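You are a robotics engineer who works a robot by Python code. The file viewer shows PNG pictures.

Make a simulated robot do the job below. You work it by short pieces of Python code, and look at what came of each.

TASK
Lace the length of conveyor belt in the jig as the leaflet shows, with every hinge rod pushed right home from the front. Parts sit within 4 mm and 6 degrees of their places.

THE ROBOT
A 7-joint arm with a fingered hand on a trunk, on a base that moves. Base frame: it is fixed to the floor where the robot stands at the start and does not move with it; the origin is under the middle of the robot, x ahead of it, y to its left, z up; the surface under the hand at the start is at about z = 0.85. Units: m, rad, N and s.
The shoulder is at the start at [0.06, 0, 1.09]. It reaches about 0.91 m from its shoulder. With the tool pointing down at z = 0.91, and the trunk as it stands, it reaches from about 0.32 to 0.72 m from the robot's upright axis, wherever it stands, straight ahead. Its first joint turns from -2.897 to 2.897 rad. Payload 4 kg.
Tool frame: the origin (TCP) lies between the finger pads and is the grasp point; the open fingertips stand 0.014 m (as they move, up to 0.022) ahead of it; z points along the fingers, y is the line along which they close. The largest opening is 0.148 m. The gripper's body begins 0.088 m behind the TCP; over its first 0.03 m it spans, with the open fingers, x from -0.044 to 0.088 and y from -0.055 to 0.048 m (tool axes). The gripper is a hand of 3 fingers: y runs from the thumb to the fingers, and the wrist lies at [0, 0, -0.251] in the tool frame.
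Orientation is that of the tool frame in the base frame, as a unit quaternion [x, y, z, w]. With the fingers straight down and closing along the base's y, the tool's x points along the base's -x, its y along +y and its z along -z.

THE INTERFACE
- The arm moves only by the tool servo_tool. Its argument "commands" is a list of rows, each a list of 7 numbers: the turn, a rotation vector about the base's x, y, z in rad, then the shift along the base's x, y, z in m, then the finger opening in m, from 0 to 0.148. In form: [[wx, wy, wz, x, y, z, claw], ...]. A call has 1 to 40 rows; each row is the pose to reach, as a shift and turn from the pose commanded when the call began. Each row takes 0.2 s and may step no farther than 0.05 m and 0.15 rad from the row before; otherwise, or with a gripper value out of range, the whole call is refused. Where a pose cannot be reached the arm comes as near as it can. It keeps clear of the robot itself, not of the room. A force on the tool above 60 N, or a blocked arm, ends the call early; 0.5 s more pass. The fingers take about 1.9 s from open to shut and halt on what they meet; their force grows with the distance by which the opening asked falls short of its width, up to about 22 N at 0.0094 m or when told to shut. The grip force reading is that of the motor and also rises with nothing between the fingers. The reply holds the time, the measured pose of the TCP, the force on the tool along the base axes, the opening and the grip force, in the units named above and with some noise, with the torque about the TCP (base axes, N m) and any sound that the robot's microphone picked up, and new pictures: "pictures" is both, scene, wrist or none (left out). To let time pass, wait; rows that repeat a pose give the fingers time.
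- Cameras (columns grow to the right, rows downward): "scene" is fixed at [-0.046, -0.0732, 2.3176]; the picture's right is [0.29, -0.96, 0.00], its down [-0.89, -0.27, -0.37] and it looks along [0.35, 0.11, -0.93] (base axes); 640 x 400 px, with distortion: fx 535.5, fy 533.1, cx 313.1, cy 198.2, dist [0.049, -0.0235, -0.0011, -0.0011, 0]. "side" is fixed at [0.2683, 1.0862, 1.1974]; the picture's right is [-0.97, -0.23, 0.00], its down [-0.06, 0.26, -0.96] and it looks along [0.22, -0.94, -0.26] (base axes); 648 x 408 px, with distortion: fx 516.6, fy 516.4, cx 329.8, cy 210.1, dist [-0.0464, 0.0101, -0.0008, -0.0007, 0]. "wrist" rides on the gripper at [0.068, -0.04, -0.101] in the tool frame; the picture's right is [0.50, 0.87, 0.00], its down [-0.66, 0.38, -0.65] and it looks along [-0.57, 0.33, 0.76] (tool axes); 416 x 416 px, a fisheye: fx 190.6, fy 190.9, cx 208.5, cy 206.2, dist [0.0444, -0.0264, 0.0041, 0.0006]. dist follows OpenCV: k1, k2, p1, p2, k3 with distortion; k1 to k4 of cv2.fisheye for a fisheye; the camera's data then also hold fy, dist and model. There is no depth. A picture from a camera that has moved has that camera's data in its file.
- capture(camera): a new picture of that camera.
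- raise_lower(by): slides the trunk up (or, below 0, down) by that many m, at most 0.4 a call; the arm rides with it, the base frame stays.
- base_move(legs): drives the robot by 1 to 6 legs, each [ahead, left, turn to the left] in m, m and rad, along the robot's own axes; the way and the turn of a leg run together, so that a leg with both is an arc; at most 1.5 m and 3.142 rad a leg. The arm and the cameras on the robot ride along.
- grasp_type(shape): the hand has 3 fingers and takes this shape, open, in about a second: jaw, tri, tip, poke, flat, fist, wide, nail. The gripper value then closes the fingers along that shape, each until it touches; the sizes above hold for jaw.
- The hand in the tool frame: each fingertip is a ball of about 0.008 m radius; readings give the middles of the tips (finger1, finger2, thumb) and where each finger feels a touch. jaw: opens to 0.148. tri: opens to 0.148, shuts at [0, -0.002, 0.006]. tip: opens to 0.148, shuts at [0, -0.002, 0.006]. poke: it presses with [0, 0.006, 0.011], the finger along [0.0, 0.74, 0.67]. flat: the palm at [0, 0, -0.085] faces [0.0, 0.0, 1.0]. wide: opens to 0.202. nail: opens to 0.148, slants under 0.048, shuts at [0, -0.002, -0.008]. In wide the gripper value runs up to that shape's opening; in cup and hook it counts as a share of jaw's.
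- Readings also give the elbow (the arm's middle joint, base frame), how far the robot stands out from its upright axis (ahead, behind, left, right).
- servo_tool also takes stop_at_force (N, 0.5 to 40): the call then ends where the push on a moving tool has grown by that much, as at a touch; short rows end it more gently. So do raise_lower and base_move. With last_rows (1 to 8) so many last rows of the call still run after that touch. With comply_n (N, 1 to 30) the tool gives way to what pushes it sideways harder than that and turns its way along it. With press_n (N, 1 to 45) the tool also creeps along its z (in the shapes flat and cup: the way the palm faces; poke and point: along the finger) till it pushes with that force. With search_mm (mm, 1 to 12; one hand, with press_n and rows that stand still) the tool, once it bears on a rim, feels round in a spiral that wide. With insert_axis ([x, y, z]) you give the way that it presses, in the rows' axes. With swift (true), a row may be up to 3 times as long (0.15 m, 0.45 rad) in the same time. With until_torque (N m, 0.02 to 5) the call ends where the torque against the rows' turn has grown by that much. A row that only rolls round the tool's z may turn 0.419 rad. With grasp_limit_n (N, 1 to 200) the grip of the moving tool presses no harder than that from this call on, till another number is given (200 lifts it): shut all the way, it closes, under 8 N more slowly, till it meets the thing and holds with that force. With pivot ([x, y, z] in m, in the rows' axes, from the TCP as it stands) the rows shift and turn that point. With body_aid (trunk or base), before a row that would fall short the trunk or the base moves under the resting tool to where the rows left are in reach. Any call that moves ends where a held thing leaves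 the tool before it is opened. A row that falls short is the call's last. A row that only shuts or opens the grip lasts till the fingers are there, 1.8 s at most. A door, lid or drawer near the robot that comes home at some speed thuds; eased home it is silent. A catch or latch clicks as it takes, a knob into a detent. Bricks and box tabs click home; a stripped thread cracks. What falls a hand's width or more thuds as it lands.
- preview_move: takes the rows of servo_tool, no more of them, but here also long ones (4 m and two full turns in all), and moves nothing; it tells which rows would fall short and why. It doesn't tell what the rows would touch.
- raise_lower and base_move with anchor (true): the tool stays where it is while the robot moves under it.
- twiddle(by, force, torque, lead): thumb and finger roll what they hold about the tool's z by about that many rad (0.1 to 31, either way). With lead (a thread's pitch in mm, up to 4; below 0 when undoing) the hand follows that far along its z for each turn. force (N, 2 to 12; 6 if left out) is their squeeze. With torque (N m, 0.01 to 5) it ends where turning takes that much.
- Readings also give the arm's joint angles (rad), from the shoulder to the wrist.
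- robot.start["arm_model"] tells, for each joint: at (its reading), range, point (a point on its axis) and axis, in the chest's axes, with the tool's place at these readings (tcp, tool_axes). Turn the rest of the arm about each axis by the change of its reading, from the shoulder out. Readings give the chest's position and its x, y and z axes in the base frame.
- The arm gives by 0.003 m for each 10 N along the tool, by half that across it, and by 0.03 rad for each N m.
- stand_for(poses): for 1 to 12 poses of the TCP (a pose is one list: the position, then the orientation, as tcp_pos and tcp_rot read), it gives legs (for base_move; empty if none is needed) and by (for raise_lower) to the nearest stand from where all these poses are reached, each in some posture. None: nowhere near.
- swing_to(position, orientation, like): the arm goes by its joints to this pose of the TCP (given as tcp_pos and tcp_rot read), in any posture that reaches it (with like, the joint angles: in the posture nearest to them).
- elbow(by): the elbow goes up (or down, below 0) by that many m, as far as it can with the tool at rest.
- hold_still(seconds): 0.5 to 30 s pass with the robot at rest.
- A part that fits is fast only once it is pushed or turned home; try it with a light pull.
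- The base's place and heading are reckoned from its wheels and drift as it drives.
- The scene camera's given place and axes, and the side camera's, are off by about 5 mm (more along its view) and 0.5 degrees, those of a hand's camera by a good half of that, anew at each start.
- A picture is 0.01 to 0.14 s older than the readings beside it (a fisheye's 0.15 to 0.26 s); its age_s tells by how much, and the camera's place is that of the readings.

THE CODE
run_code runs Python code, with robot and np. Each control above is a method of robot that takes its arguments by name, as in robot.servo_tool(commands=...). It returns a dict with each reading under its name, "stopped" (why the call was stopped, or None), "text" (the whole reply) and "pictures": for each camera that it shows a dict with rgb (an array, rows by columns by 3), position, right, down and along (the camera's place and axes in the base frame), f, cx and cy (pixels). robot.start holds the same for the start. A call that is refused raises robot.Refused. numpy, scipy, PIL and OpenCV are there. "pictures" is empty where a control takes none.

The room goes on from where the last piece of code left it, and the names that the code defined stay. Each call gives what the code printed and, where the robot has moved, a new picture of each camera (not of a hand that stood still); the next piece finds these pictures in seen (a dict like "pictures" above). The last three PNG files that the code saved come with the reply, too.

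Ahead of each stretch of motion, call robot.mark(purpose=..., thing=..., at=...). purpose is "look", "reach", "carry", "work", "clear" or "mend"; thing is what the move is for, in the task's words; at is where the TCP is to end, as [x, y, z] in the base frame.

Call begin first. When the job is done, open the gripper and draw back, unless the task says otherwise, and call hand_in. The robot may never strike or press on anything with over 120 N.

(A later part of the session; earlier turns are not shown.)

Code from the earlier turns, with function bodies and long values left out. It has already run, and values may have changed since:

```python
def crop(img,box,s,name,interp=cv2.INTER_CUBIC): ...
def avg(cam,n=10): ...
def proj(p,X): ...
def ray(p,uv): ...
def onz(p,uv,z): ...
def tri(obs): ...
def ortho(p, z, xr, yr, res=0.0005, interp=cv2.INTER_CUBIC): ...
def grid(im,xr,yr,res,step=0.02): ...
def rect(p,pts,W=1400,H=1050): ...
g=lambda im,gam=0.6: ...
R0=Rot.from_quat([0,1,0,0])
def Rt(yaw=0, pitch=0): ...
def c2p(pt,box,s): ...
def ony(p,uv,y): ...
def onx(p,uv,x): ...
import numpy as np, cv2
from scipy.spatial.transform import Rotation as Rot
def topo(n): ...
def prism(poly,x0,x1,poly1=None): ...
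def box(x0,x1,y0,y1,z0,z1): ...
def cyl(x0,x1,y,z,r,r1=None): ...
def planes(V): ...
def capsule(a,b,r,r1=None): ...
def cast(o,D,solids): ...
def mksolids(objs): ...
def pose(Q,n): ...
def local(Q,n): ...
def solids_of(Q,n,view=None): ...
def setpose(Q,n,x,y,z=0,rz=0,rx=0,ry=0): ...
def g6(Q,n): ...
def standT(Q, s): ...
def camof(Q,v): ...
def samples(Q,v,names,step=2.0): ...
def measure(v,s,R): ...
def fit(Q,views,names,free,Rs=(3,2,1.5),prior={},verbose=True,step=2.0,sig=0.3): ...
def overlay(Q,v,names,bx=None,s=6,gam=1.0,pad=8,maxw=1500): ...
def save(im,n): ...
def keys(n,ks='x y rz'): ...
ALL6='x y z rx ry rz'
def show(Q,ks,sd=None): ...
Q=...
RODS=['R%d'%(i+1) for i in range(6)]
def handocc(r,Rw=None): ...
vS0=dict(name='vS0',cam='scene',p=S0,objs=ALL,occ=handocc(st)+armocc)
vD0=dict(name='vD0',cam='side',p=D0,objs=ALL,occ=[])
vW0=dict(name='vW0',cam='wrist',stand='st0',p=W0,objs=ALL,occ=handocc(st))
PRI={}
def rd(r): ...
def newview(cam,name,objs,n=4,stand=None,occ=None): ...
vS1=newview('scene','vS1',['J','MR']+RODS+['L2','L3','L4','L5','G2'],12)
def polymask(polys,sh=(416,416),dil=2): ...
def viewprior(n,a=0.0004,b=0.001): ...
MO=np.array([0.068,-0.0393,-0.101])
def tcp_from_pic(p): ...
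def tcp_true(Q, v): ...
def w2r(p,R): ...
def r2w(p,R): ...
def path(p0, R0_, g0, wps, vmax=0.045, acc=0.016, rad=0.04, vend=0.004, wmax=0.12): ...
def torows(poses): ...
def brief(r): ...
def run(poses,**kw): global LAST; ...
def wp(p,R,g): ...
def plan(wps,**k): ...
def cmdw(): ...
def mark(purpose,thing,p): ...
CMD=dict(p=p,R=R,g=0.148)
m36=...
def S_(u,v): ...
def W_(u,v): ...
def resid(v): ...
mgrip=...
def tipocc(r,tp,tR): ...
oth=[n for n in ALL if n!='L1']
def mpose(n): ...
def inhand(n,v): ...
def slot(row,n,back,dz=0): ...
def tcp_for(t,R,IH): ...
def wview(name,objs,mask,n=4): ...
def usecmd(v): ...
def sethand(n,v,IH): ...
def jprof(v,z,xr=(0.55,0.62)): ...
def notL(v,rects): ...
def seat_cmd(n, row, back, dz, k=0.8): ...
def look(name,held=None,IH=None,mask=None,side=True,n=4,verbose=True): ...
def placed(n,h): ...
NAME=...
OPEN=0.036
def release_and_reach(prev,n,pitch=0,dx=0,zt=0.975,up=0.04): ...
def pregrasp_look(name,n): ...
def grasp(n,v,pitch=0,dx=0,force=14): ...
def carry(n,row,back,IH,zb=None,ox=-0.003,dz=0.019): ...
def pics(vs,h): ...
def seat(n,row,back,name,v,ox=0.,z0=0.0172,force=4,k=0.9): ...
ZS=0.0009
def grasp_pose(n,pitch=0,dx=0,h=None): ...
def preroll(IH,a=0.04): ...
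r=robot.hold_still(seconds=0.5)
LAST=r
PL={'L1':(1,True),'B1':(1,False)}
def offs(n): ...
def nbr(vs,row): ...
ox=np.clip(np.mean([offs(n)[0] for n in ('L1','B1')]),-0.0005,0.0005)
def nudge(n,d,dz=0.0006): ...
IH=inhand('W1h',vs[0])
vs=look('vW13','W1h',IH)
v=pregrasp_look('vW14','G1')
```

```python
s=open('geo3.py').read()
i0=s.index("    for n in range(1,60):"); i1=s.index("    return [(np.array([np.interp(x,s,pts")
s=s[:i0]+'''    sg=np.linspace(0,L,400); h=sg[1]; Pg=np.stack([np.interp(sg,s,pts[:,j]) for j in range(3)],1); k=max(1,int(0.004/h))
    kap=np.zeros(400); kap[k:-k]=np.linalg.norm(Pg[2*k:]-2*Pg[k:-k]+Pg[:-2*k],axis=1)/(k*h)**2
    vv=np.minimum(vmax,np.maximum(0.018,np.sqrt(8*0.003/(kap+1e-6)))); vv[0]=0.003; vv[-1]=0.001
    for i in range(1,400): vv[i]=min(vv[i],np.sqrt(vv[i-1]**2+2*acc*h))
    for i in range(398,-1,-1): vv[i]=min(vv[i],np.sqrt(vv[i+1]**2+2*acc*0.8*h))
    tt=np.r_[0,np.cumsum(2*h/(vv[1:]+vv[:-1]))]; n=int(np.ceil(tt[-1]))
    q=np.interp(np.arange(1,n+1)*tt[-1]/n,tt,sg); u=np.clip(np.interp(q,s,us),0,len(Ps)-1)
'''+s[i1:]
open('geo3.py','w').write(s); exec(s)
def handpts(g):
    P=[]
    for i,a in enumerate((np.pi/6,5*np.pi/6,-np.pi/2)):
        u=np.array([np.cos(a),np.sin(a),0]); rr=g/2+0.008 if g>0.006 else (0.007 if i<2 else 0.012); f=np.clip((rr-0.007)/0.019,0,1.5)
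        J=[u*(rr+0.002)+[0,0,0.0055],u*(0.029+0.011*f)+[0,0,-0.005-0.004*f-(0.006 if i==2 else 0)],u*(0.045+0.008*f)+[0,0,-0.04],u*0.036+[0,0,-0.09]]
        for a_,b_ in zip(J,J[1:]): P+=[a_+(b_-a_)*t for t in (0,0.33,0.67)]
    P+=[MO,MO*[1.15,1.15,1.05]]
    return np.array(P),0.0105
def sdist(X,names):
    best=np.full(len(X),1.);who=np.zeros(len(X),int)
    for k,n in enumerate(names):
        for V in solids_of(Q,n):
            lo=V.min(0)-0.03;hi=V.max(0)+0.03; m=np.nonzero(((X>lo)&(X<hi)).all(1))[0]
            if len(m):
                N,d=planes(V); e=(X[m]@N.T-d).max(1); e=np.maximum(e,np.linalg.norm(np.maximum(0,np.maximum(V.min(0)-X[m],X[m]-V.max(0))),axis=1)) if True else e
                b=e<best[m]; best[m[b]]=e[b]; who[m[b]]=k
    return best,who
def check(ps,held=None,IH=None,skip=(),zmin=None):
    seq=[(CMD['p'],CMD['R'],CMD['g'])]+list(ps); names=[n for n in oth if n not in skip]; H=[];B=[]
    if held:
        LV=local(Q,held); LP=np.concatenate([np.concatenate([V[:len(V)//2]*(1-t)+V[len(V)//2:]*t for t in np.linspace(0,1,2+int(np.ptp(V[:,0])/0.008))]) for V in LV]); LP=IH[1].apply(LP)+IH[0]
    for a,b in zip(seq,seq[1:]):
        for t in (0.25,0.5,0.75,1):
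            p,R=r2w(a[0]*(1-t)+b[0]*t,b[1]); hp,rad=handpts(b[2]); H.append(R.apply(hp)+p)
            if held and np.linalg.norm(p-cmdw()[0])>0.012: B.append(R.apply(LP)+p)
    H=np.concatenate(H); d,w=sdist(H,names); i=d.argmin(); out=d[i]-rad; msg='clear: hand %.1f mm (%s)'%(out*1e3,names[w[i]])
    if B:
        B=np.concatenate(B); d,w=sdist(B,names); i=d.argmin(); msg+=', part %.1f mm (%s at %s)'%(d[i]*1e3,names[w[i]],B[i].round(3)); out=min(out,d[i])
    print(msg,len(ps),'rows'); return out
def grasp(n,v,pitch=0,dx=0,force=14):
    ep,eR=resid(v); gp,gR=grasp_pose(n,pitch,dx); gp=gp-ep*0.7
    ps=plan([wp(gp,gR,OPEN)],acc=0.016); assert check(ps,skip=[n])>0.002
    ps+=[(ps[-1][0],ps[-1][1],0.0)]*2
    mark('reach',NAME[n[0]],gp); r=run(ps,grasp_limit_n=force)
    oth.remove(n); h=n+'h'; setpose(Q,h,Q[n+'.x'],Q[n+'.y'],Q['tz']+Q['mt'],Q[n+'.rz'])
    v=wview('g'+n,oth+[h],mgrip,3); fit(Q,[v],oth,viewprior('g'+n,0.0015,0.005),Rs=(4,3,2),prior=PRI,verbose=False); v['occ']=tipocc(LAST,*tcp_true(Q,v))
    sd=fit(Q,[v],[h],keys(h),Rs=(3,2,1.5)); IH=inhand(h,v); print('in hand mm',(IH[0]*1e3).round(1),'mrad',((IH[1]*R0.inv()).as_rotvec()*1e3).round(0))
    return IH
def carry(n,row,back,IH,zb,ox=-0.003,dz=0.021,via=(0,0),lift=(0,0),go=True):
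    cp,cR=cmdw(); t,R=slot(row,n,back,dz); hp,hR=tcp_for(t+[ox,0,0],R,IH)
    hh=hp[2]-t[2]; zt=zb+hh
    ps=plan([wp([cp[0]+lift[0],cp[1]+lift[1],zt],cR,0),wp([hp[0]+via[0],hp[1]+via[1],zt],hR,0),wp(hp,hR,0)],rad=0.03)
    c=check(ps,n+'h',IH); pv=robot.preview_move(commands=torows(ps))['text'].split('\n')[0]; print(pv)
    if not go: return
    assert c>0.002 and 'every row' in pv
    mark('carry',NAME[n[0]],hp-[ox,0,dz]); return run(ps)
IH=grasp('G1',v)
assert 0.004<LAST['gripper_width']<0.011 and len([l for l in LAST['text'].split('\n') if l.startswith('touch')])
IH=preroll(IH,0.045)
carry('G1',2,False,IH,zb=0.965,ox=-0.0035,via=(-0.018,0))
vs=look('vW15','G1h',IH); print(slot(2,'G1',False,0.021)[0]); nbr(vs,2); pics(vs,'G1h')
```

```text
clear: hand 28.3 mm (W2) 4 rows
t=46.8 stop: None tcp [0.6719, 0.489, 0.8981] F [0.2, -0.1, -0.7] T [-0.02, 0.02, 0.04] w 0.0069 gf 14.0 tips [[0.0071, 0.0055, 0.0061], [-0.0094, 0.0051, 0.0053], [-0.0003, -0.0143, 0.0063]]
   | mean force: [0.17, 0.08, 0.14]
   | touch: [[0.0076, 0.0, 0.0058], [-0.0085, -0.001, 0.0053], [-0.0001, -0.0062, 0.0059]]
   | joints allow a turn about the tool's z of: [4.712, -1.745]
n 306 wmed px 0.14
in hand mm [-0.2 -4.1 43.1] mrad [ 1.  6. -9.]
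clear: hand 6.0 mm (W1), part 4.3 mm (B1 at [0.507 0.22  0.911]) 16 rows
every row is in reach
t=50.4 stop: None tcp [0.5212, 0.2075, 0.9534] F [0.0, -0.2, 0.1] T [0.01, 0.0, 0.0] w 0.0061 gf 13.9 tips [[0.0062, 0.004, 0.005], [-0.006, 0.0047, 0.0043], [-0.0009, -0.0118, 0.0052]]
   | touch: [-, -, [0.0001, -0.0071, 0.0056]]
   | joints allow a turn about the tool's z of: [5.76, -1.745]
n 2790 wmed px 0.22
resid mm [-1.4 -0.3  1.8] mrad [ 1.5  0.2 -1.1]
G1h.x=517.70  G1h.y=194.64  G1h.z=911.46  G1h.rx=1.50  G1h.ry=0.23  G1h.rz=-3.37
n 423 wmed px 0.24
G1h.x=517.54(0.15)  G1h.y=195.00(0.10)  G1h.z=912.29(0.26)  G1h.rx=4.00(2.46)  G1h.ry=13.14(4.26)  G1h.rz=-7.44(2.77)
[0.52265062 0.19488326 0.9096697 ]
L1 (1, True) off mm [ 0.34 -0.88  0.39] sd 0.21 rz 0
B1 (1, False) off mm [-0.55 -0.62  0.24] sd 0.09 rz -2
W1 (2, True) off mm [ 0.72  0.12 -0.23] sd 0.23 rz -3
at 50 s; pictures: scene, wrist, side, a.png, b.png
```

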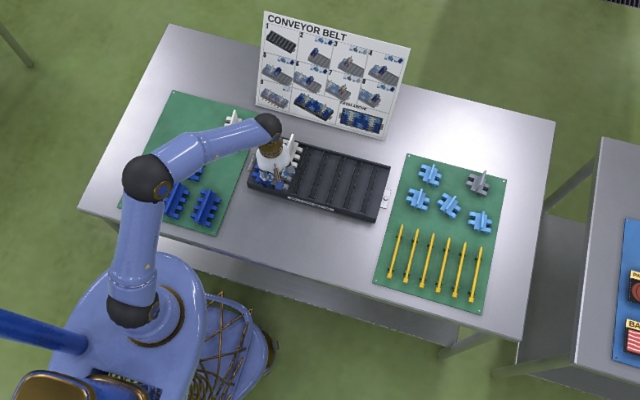

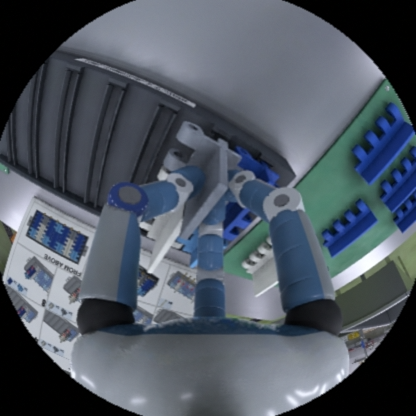

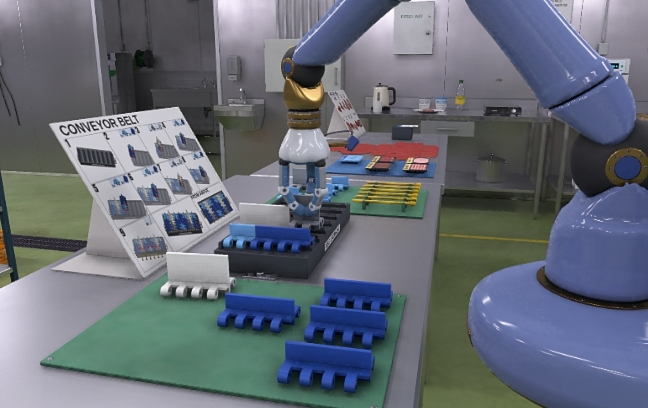

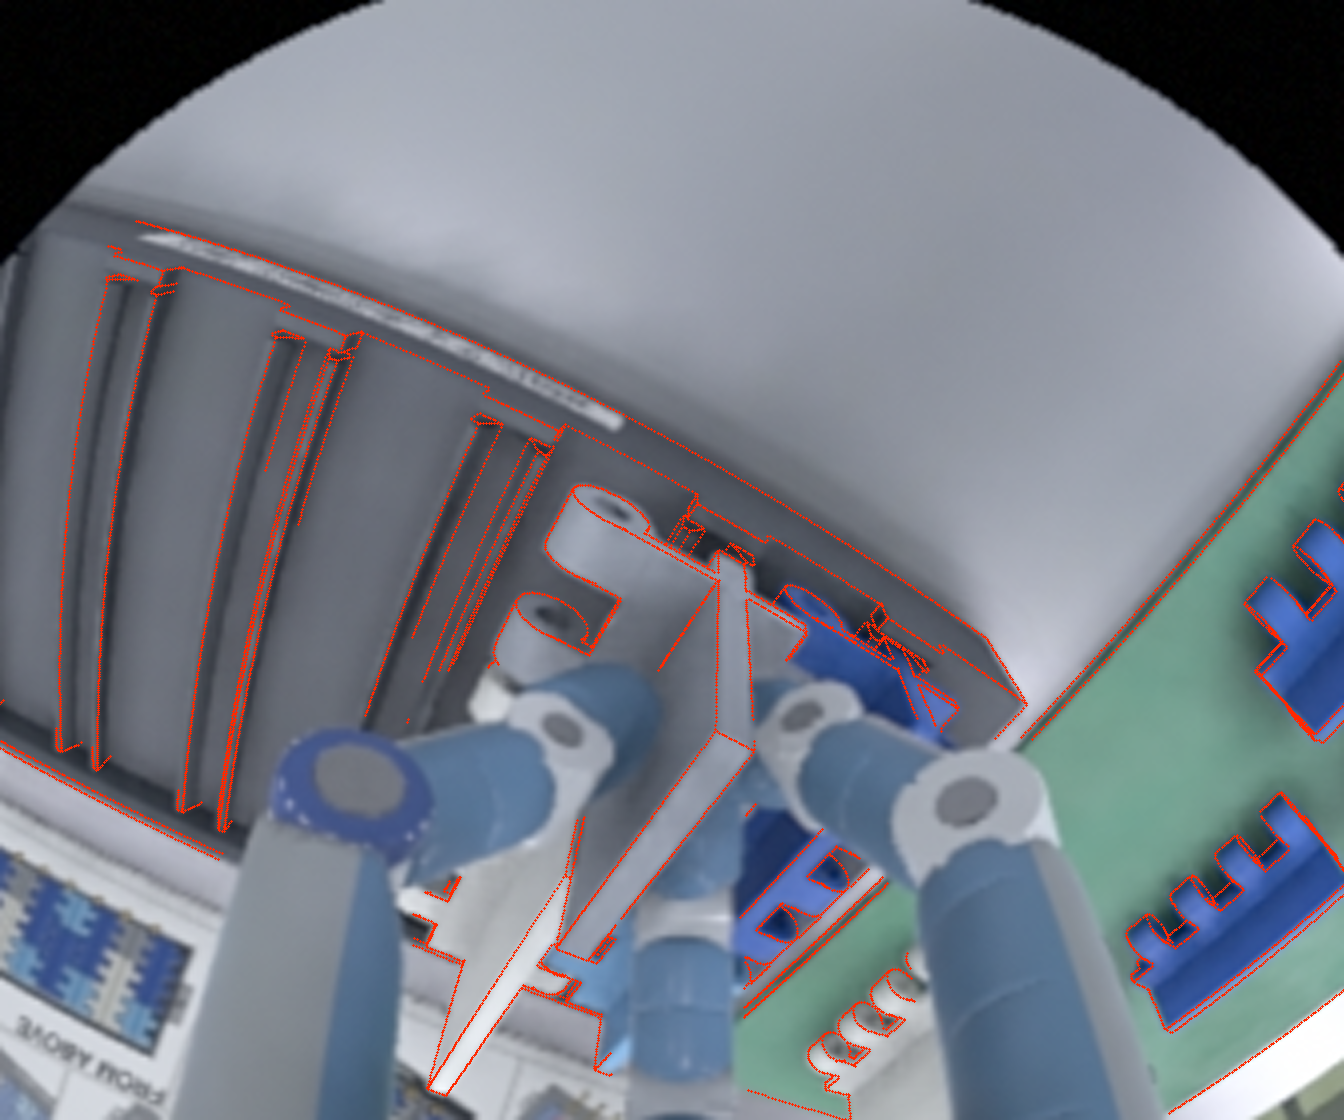

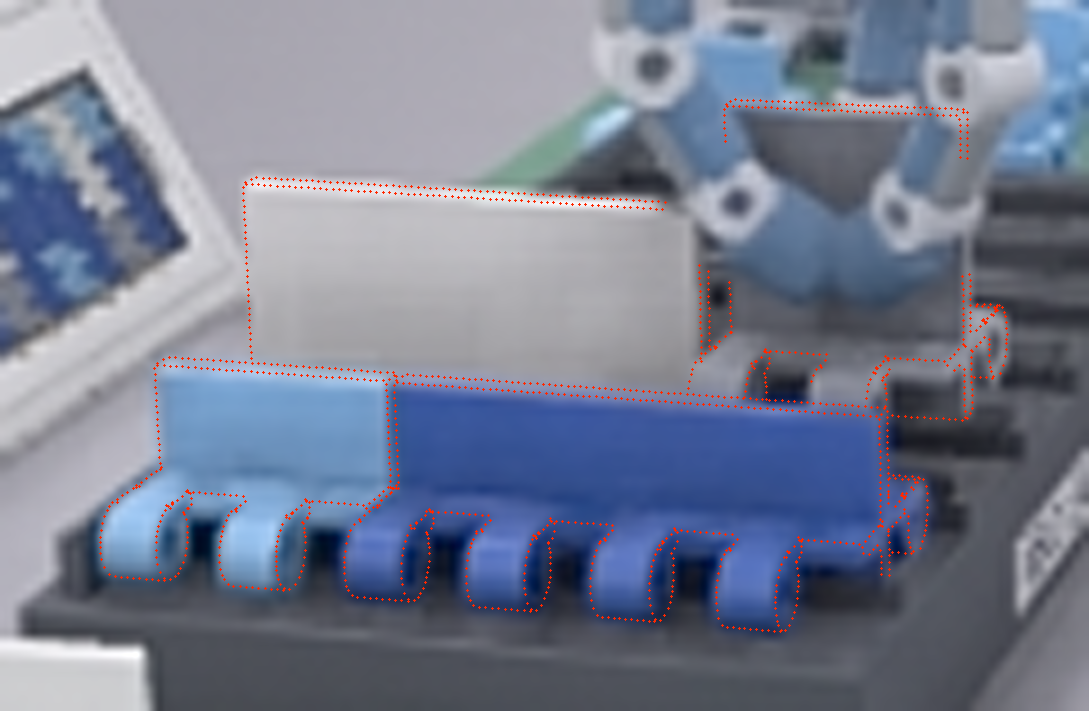

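```python
vs=seat('G1',2,False,'vW16',vs[0],ox=0.0001,z0=0.0195)
```

```text
t=52.6 stop: stopped in row 7: the force on the tool changed by as much as was asked; the commanded pose now lies on the row's line, as far along as the tool got tcp [0.5263, 0.2081, 0.932] F [1.2, 0.5, 2.1] T [0.0, 0.01, -0.02] w 0.0061 gf 14.0 tips [[0.0066, 0.0032, 0.0033], [-0.0054, 0.0045, 0.0038], [-0.0009, -0.0118, 0.0052]]
   | touch: [-, -, [-0.0008, -0.0073, 0.0059]]
   | joints allow a turn about the tool's z of: [5.76, -1.745]
   | stopped in row 7: the force on the tool changed by as much as was asked; the commanded pose now lies on the row's line, as far along as the tool got
   now at (world) [0.5222 0.2002 0.9311]
n 2291 wmed px 0.24
resid mm [ 0.  -0.8 -0.8] mrad [-1.4 -1.2 -6.9]
G1h.x=522.99  G1h.y=195.20  G1h.z=888.16  G1h.rx=-2.55  G1h.ry=-0.14  G1h.rz=-8.13
n 381 wmed px 0.25
G1h.x=522.64(0.16)  G1h.y=195.13(0.10)  G1h.z=889.37(0.25)  G1h.rx=0.38(2.39)  G1h.ry=2.34(4.91)  G1h.rz=-4.74(2.68)
OFF mm [-0.   0.2 -0.2] mrad [ 0.  2. -2.]
at 53 s; pictures: scene, wrist, side, a.png, b.png
```

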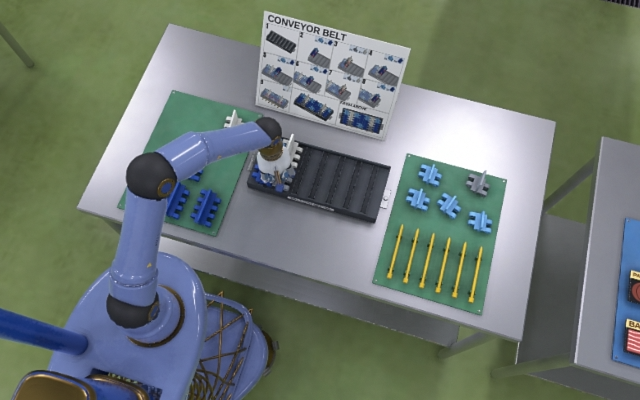

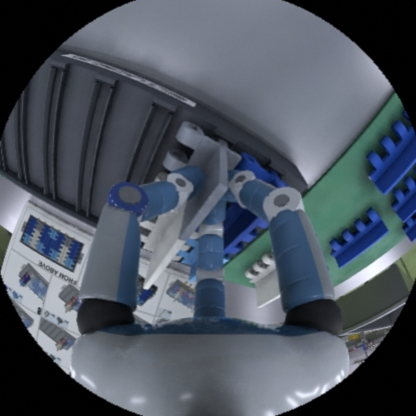

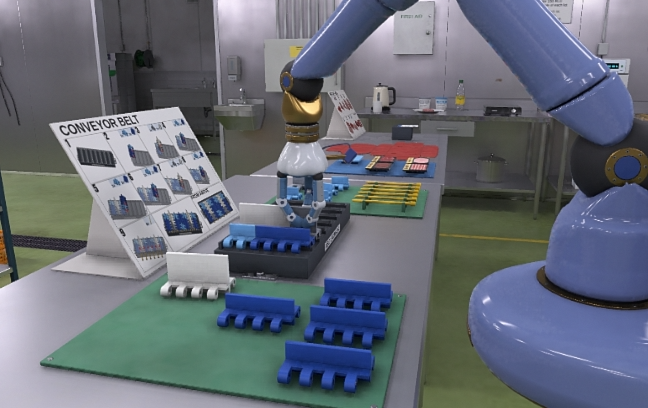

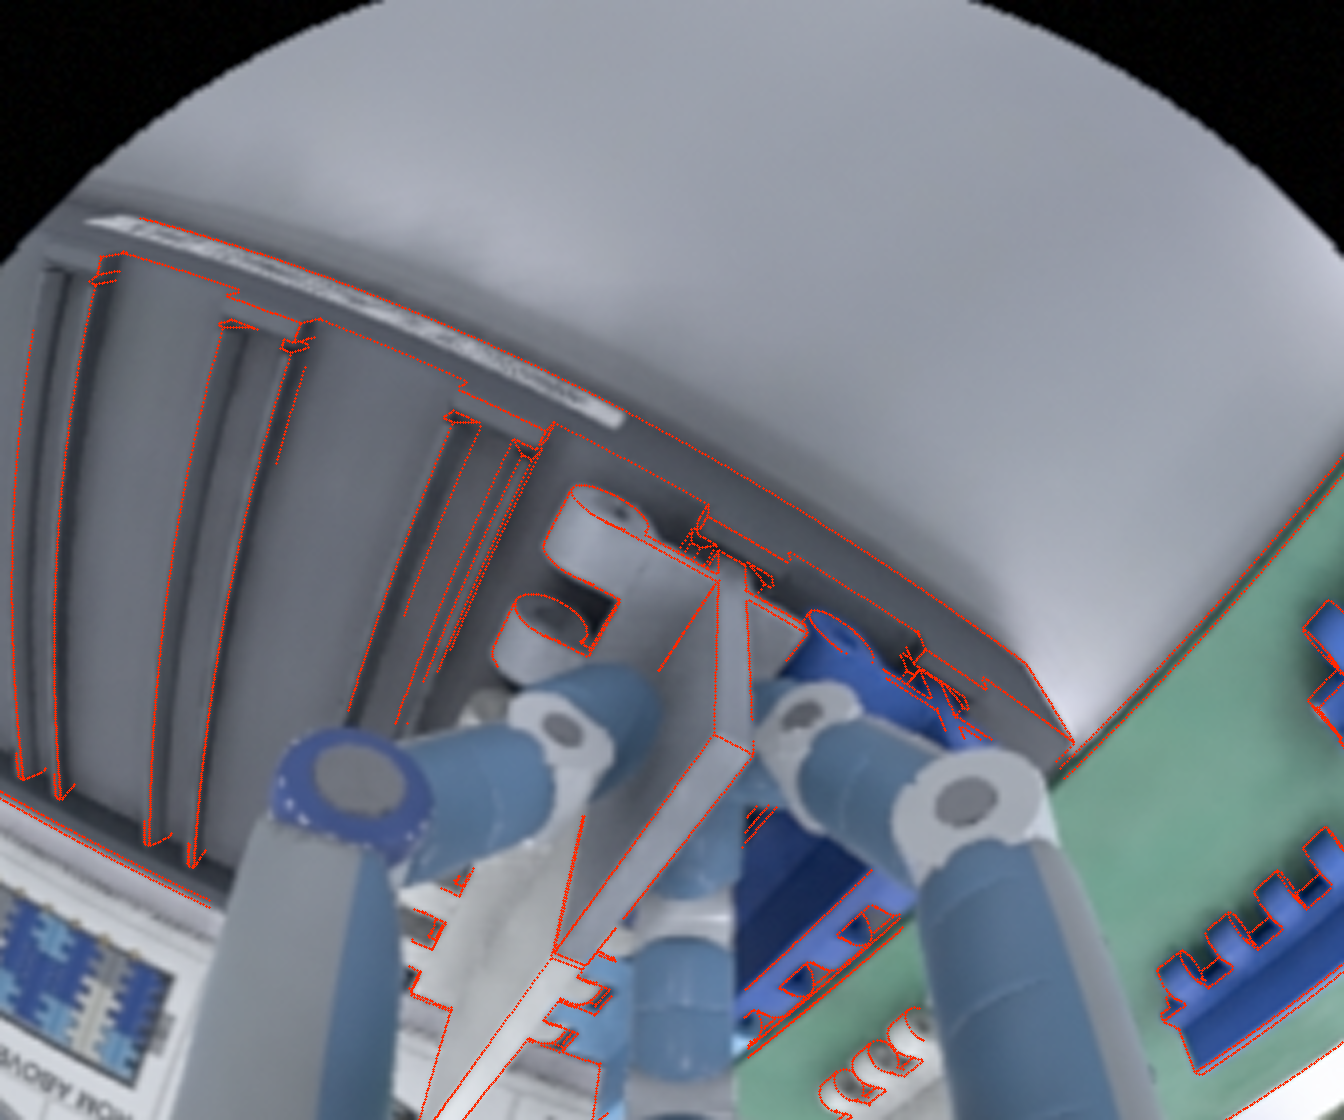

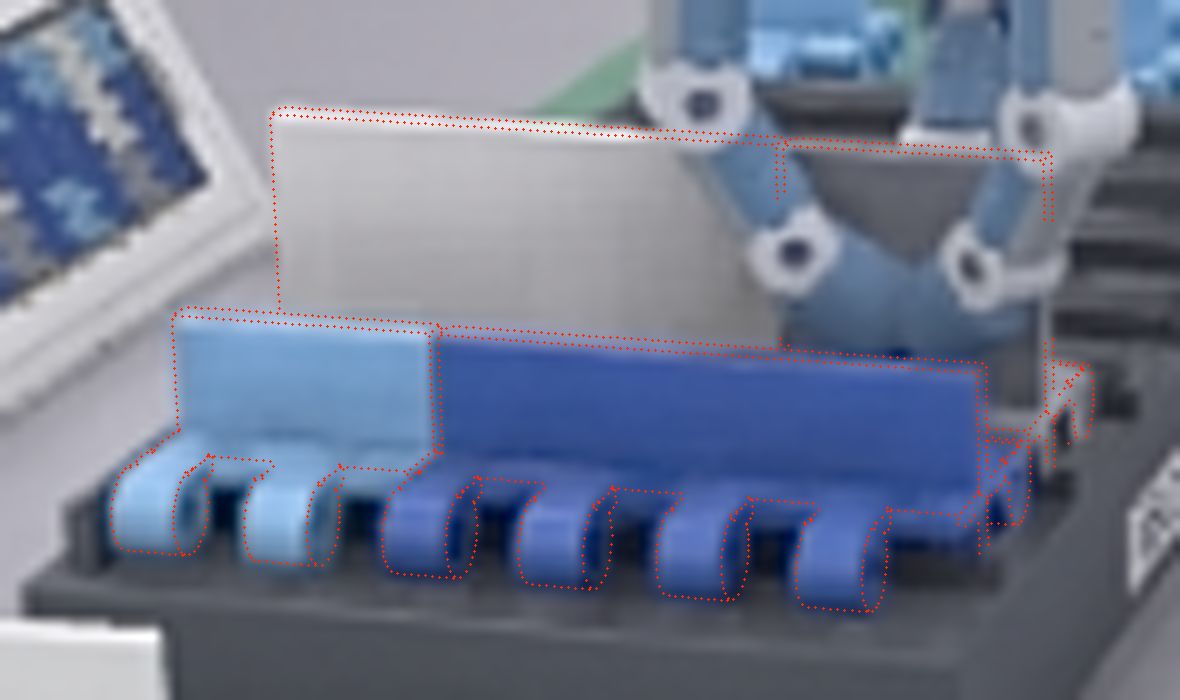

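```python
placed('G1','G1h'); PL['G1']=(2,False)
cp,cR=cmdw()
mark('clear',NAME['G'],cp+[0,0,0.07])
ps=[wp(cp,cR,OPEN)]; check(ps,skip=['G1']); run(ps)
ps=plan([wp(cp+[0,0,0.05],cR,OPEN),wp([0.55,0.18,1.015],Rt(-0.04),OPEN)],rad=0.02); assert check(ps)>0.001
run(ps)
mark('reach',NAME['L'],[0.55,-0.185,1.015])
r=robot.base_move(legs=[[0,-0.365,0]]); LAST=r; print(r['text'])
```

```text
clear: hand 4.4 mm (W1) 1 rows
t=54.0 stop: None tcp [0.5263, 0.2081, 0.9318] F [-0.6, -0.3, 1.4] T [0.01, 0.01, 0.01] w 0.0369 gf 0.0 tips [[0.0223, 0.0131, 0.0054], [-0.0219, 0.0133, 0.0051], [0.0001, -0.026, 0.0062]]
   | mean force: [0.12, 0.1, 0.44]
   | joints allow a turn about the tool's z of: [5.76, -1.745]
clear: hand 4.2 mm (G1) 5 rows
t=55.4 stop: None tcp [0.5531, 0.1884, 1.0146] F [0.0, -0.7, -0.8] T [-0.01, 0.03, -0.04] w 0.037 gf 0.0 tips [[0.0217, 0.013, 0.0061], [-0.0232, 0.0132, 0.0059], [0.0001, -0.026, 0.0062]]
   | joints allow a turn about the tool's z of: [5.585, -1.047]
time_s: 58.3
tcp_pos: [0.5529, -0.1883, 1.0148]
tcp_rot: [0.022, 1.0, 0.001, 0.001]
contact_force: [0.0, 0.1, -0.6]
ft_torque: [0.01, 0.03, -0.03]
gripper_width: 0.037
grasp_force: 0.0
shape: jaw
fingertips: [[0.0217, 0.013, 0.0061], [-0.0232, 0.0132, 0.0059], [0.0001, -0.026, 0.0062]]
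joint angles: [0.141, 0.616, -0.396, 1.358, 0.243, 1.213, -2.08]
elbow: [0.2792, -0.0295, 1.3455]
trunk travel left (down, up): [-0.525, 0.065]
robot x, y, heading: [0.0024, 0.0102, 0.0]
stands out: [0.614, 0.285, 0.328, 0.273]
chest position: [0.0012, 0.0133, 1.0895]
chest axes: [[1.0, 0.0035, -0.0001], [-0.0035, 1.0, 0.0002], [0.0001, -0.0002, 1.0]]
at 58 s; pictures: scene, wrist, side
```

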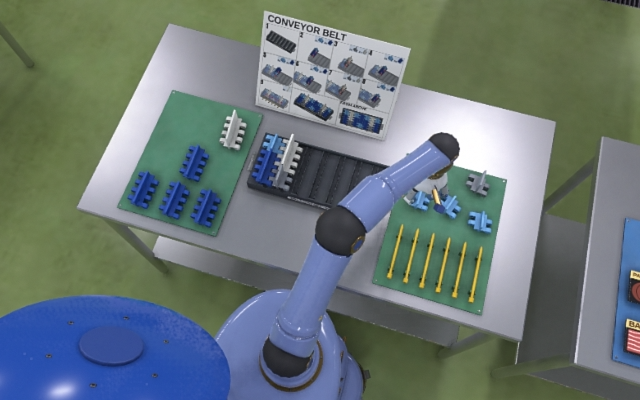

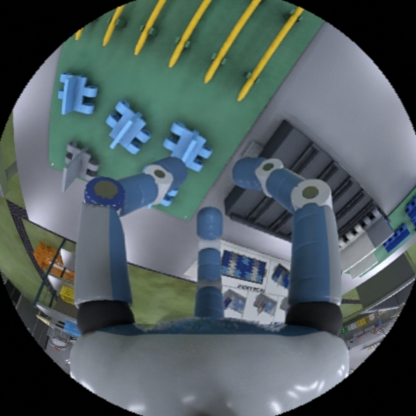

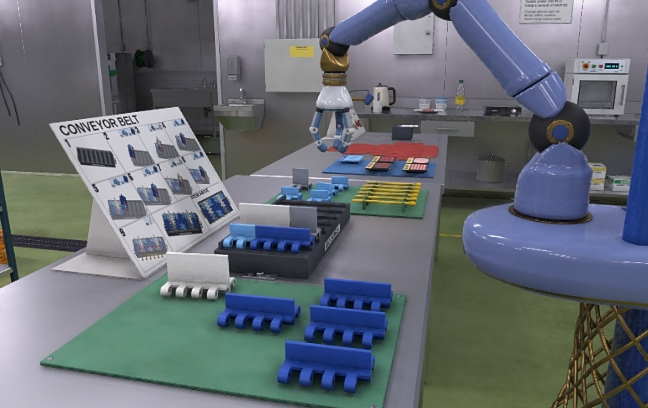

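```python
pp,RR=tcp_from_pic(seen['wrist']); print(pp,(RR*CMD['R'].inv()).as_rotvec(),CMD['p'])
CMD.update(p=np.r_[(pp[:2]+np.array(r['tcp_pos'][:2]))/2,CMD['p'][2]],R=Rot.from_euler('z',-0.0027)*CMD['R'])
STAND='stM'
for k in keys('stM',ALL6): Q[k]=0.
vW17=wview('vW17',oth,m36,6)
fit(Q,[vW17],oth,keys('stM','x y'),Rs=(6,5,4,3)); show(Q,keys('stM'))
sd=fit(Q,[vW17],oth,keys('stM','x y')+viewprior('vW17',0.0008,0.004),Rs=(3,2,1.5),prior=PRI); show(Q,keys('stM')+keys('vW17',ALL6),sd)
right=['L2','L3','L4','L5','G2']
fr=sum([keys(n) for n in right],[])+sum([keys(n,'x y z rz') for n in RODS],[])+['rl','rr','hl','hr','tl','MR.x','MR.y','MR.a','MR.b','MR.rz']+keys('vW17',ALL6)
sd=fit(Q,[vS0,vS1,vD0,vW0,vW17],right+RODS+['MR','J'],fr,Rs=(2,1.5,1.5),prior=PRI)
for n in right+RODS: show(Q,keys(n,'x y z rz'),sd)
show(Q,['rl','rr','hl','hr','tl'],sd); e=resid(vW17); print(e[0],e[1].as_rotvec())
save(overlay(Q,vW17,oth,bx=(0,0,416,330),s=4,gam=0.8),'a.png')
crop(vW17['p']['rgb'],(130,0,320,115),8,'b.png',cv2.INTER_LANCZOS4)
```

```text
[ 0.5531807  -0.18850618  1.01462888] [ 0.002291   -0.00064729 -0.00333012] [0.55292507 0.18795736 1.015     ]
n 2504 wmed px 0.26
stM.x=-2.89  stM.y=-1.13  stM.rz=0.00
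n 2485 wmed px 0.25
stM.x=-3.24(0.84)  stM.y=-0.54(0.81)  stM.rz=0.00  vW17.x=0.00(0.80)  vW17.y=-0.22(0.61)  vW17.z=0.26(0.53)  vW17.rx=-0.25(0.88)  vW17.ry=-2.68(0.42)  vW17.rz=-0.65(0.33)
n 9404 wmed px 0.13
L2.x=678.86(0.20)  L2.y=-218.81(0.19)  L2.z=0.00  L2.rz=-68.31(7.02)
L3.x=592.42(0.12)  L3.y=-202.26(0.13)  L3.z=0.00  L3.rz=-47.20(4.13)
L4.x=600.00(0.13)  L4.y=-291.87(0.12)  L4.z=0.00  L4.rz=-346.14(3.82)
L5.x=575.37(0.14)  L5.y=-387.04(0.16)  L5.z=0.00  L5.rz=62.56(4.56)
G2.x=688.95(0.17)  G2.y=-359.57(0.17)  G2.z=0.00  G2.rz=-124.59(5.64)
R1.x=351.13(0.53)  R1.y=-175.81(0.16)  R1.z=878.50(0.20)  R1.rz=-3.24(1.69)
R2.x=351.18(0.68)  R2.y=-220.67(0.19)  R2.z=879.04(0.27)  R2.rz=-2.98(1.87)
R3.x=351.06(0.64)  R3.y=-265.63(0.24)  R3.z=878.86(0.42)  R3.rz=-2.13(2.22)
R4.x=350.79(0.69)  R4.y=-310.77(0.30)  R4.z=878.44(0.54)  R4.rz=-0.81(2.73)
R5.x=350.70(0.58)  R5.y=-355.90(0.30)  R5.z=878.35(0.52)  R5.rz=-0.48(2.93)
R6.x=349.96(0.61)  R6.y=-400.45(0.30)  R6.z=879.66(0.44)  R6.rz=-2.43(3.57)
rl=149.27(0.56)  rr=3.36(0.04)  hl=11.74(0.54)  hr=5.49(0.20)  tl=7.74(0.74)
[ 0.00019445 -0.00028199 -0.0005577 ] [-0.00244823 -0.00218079 -0.00094603]
at 58 s; pictures: a.png, b.png
```

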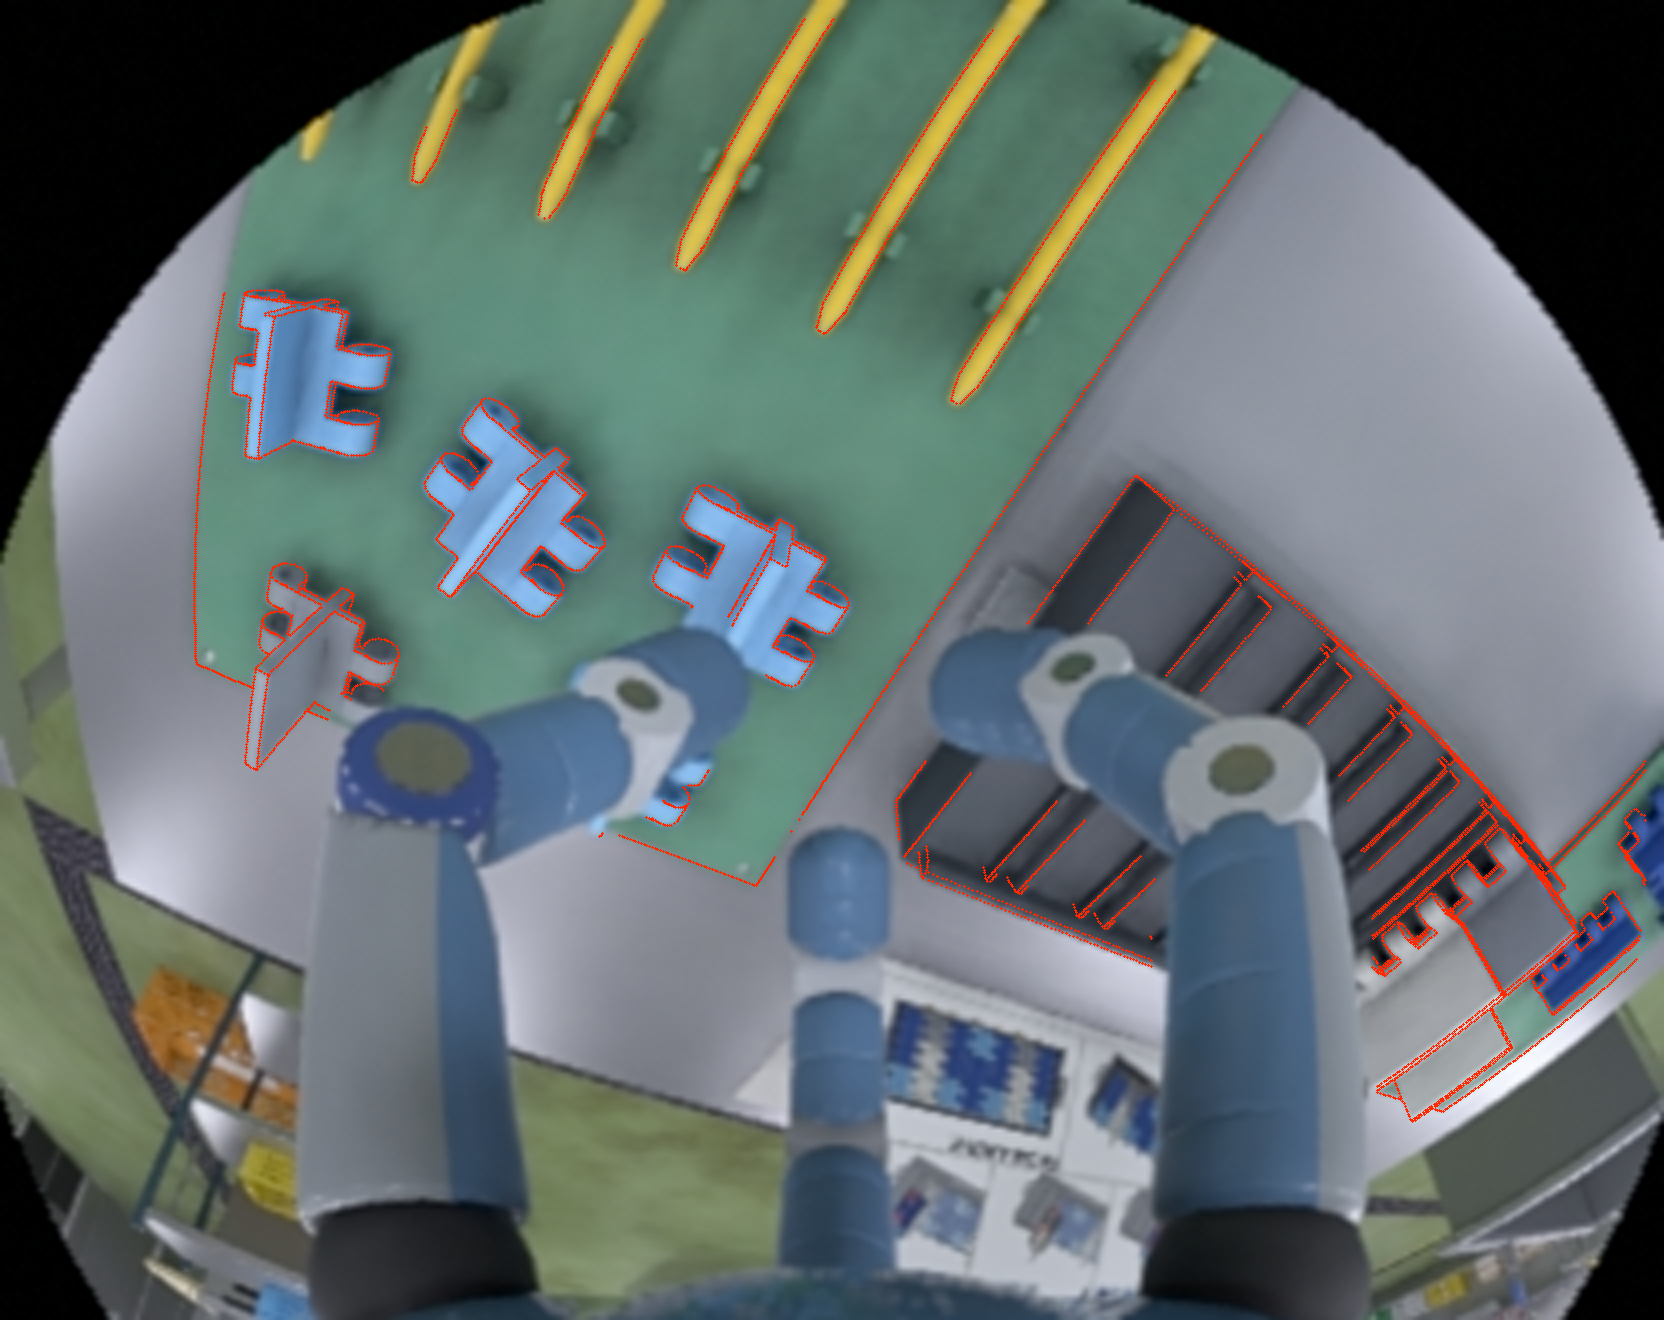

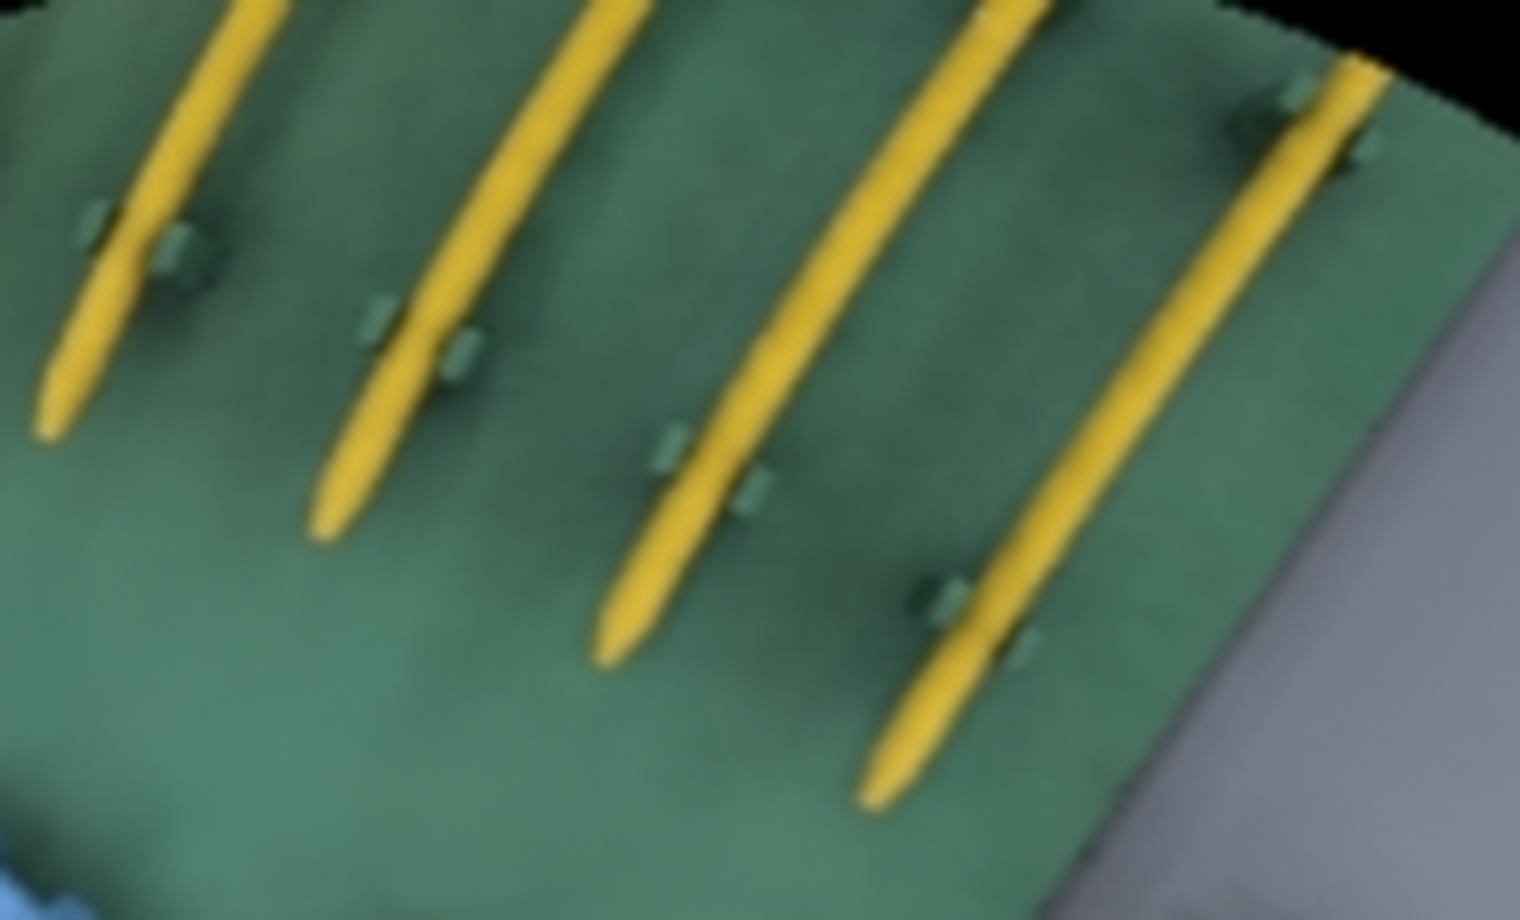

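```python
def release_and_reach(prev,n,pitch=0,dx=0,zt=0.99,up=0.04,via=(0,0),op=OPEN):
    cp,cR=cmdw(); gp,gR=grasp_pose(n,pitch,dx); pre=gp+[0,0,up]
    mark('clear',NAME[prev[0]],cp+[0,0,0.05])
    ps=[wp(cp,cR,op)]; assert check(ps,skip=[prev])>0.001; run(ps)
    zt=max(zt,cp[2]+0.055)
    ps=plan([wp([cp[0],cp[1],zt],cR,op),wp([pre[0]+via[0],pre[1]+via[1],zt-0.015],gR,OPEN),wp(pre,gR,OPEN)],rad=0.03)
    c=check(ps); pv=robot.preview_move(commands=torows(ps))['text'].split('\n')[0]; print(pv); assert c>0.001 and 'every row' in pv
    mark('reach',NAME[n[0]],gp)
    return run(ps)
gp,gR=grasp_pose('L3'); ps=plan([wp(gp+[-0.005,0,0.07],gR,OPEN),wp(gp+[0,0,0.04],gR,OPEN)]); assert check(ps)>0.003
mark('reach',NAME['L'],gp); run(ps)
v=pregrasp_look('vW18','L3')
```

```text
clear: hand 989.5 mm (J) 5 rows
t=59.7 stop: None tcp [0.5951, -0.1949, 0.9305] F [-0.3, -1.0, 0.4] T [0.01, -0.02, 0.04] w 0.037 gf 0.2 tips [[0.0217, 0.013, 0.0061], [-0.0232, 0.0132, 0.0059], [0.0001, -0.026, 0.0062]]
   | joints allow a turn about the tool's z of: [5.411, -1.571]
n 1976 wmed px 0.24
resid mm [-0.1 -1.1  0.6] mrad [-3.1 -1.6  3.4]
L3.x=592.42  L3.y=-202.26  L3.rz=-47.20
n 301 wmed px 0.14
L3.x=592.26(0.07)  L3.y=-202.04(0.07)  L3.rz=-47.48(2.57)
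at 60 s; pictures: scene, wrist, side, a.png
```

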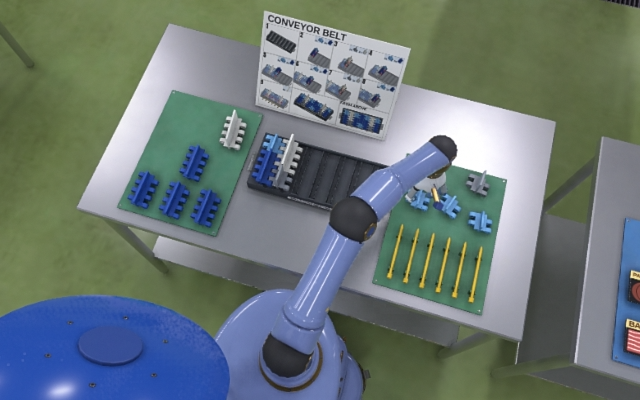

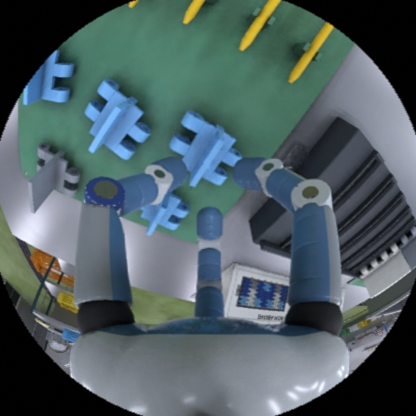

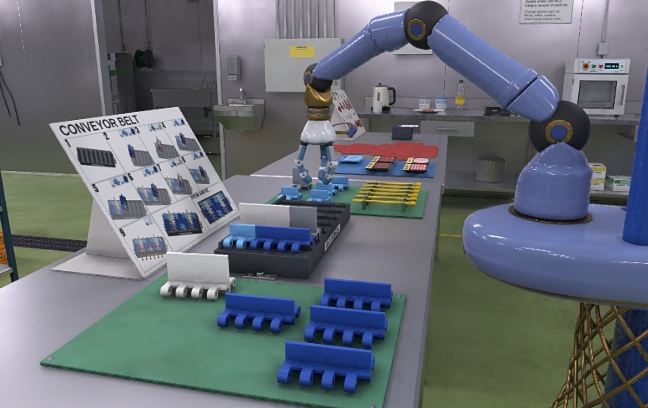

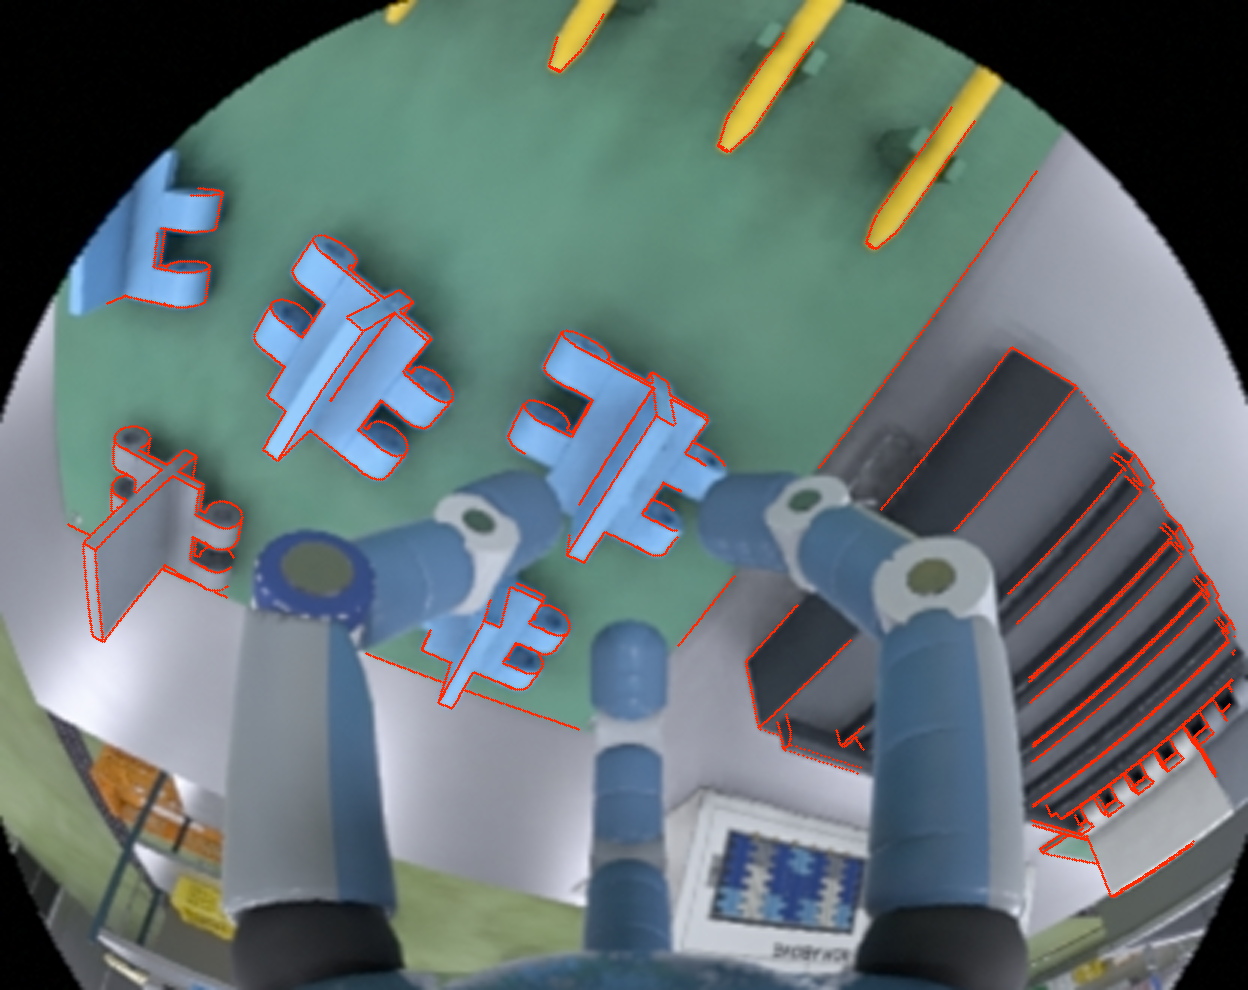

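```python
IH=grasp('L3',v)
assert 0.004<LAST['gripper_width']<0.011 and LAST['grasp_force']>8
IH=preroll(IH,0.04)
carry('L3',3,True,IH,zb=0.935,ox=-0.003,via=(0,-0.01))
vs=look('vW19','L3h',IH); print(slot(3,'L3',True,0.021)[0]); nbr(vs,3); pics(vs,'L3h')
```

```text
clear: hand 18.6 mm (MR) 4 rows
t=62.7 stop: None tcp [0.5956, -0.1936, 0.8888] F [0.7, 0.5, -1.0] T [-0.01, -0.03, 0.0] w 0.0072 gf 14.0 tips [[0.0109, 0.0066, 0.0068], [-0.0049, 0.0044, 0.0058], [0.0003, -0.0141, 0.0062]]
   | mean force: [0.0, 0.12, 0.49]
   | touch: [[0.0068, 0.0021, 0.0062], [-0.0047, -0.0011, 0.005], [0.0, -0.0082, 0.0062]]
   | joints allow a turn about the tool's z of: [5.411, -1.571]
n 261 wmed px 0.24
in hand mm [ 1.4 -4.5 33.2] mrad [-3.  3. 10.]
clear: hand 15.0 mm (W1), part 4.7 mm (W1 at [0.634 0.169 0.911]) 14 rows
every row is in reach
t=66.0 stop: None tcp [0.6254, 0.1502, 0.9422] F [0.3, 0.2, -0.2] T [0.02, 0.02, 0.0] w 0.0071 gf 14.2 tips [[0.0058, 0.0041, 0.0033], [-0.005, 0.0036, 0.0058], [-0.0008, -0.0132, 0.0047]]
   | touch: [-, [-0.0032, 0.0007, 0.005], [-0.0003, -0.0079, 0.0058]]
   | joints allow a turn about the tool's z of: [4.887, -1.92]
n 2864 wmed px 0.16
resid mm [ 1.7 -1.4 -1.4] mrad [-2.4  2.3 -4.2]
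L3h.x=622.70  L3h.y=142.34  L3h.z=908.31  L3h.rx=-2.39  L3h.ry=2.33  L3h.rz=-6.53
n 280 wmed px 0.23
L3h.x=622.58(0.20)  L3h.y=142.43(0.11)  L3h.z=909.50(0.30)  L3h.rx=-11.25(4.19)  L3h.ry=7.98(7.19)  L3h.rz=-43.35(3.03)
[0.62413382 0.14385032 0.9096697 ]
W1 (2, True) off mm [ 0.62  0.21 -0.23] sd 0.06 rz -1
G1 (2, False) off mm [ 0.42  0.13 -0.2 ] sd 0.07 rz -5
at 66 s; pictures: scene, wrist, side, a.png, b.png
```

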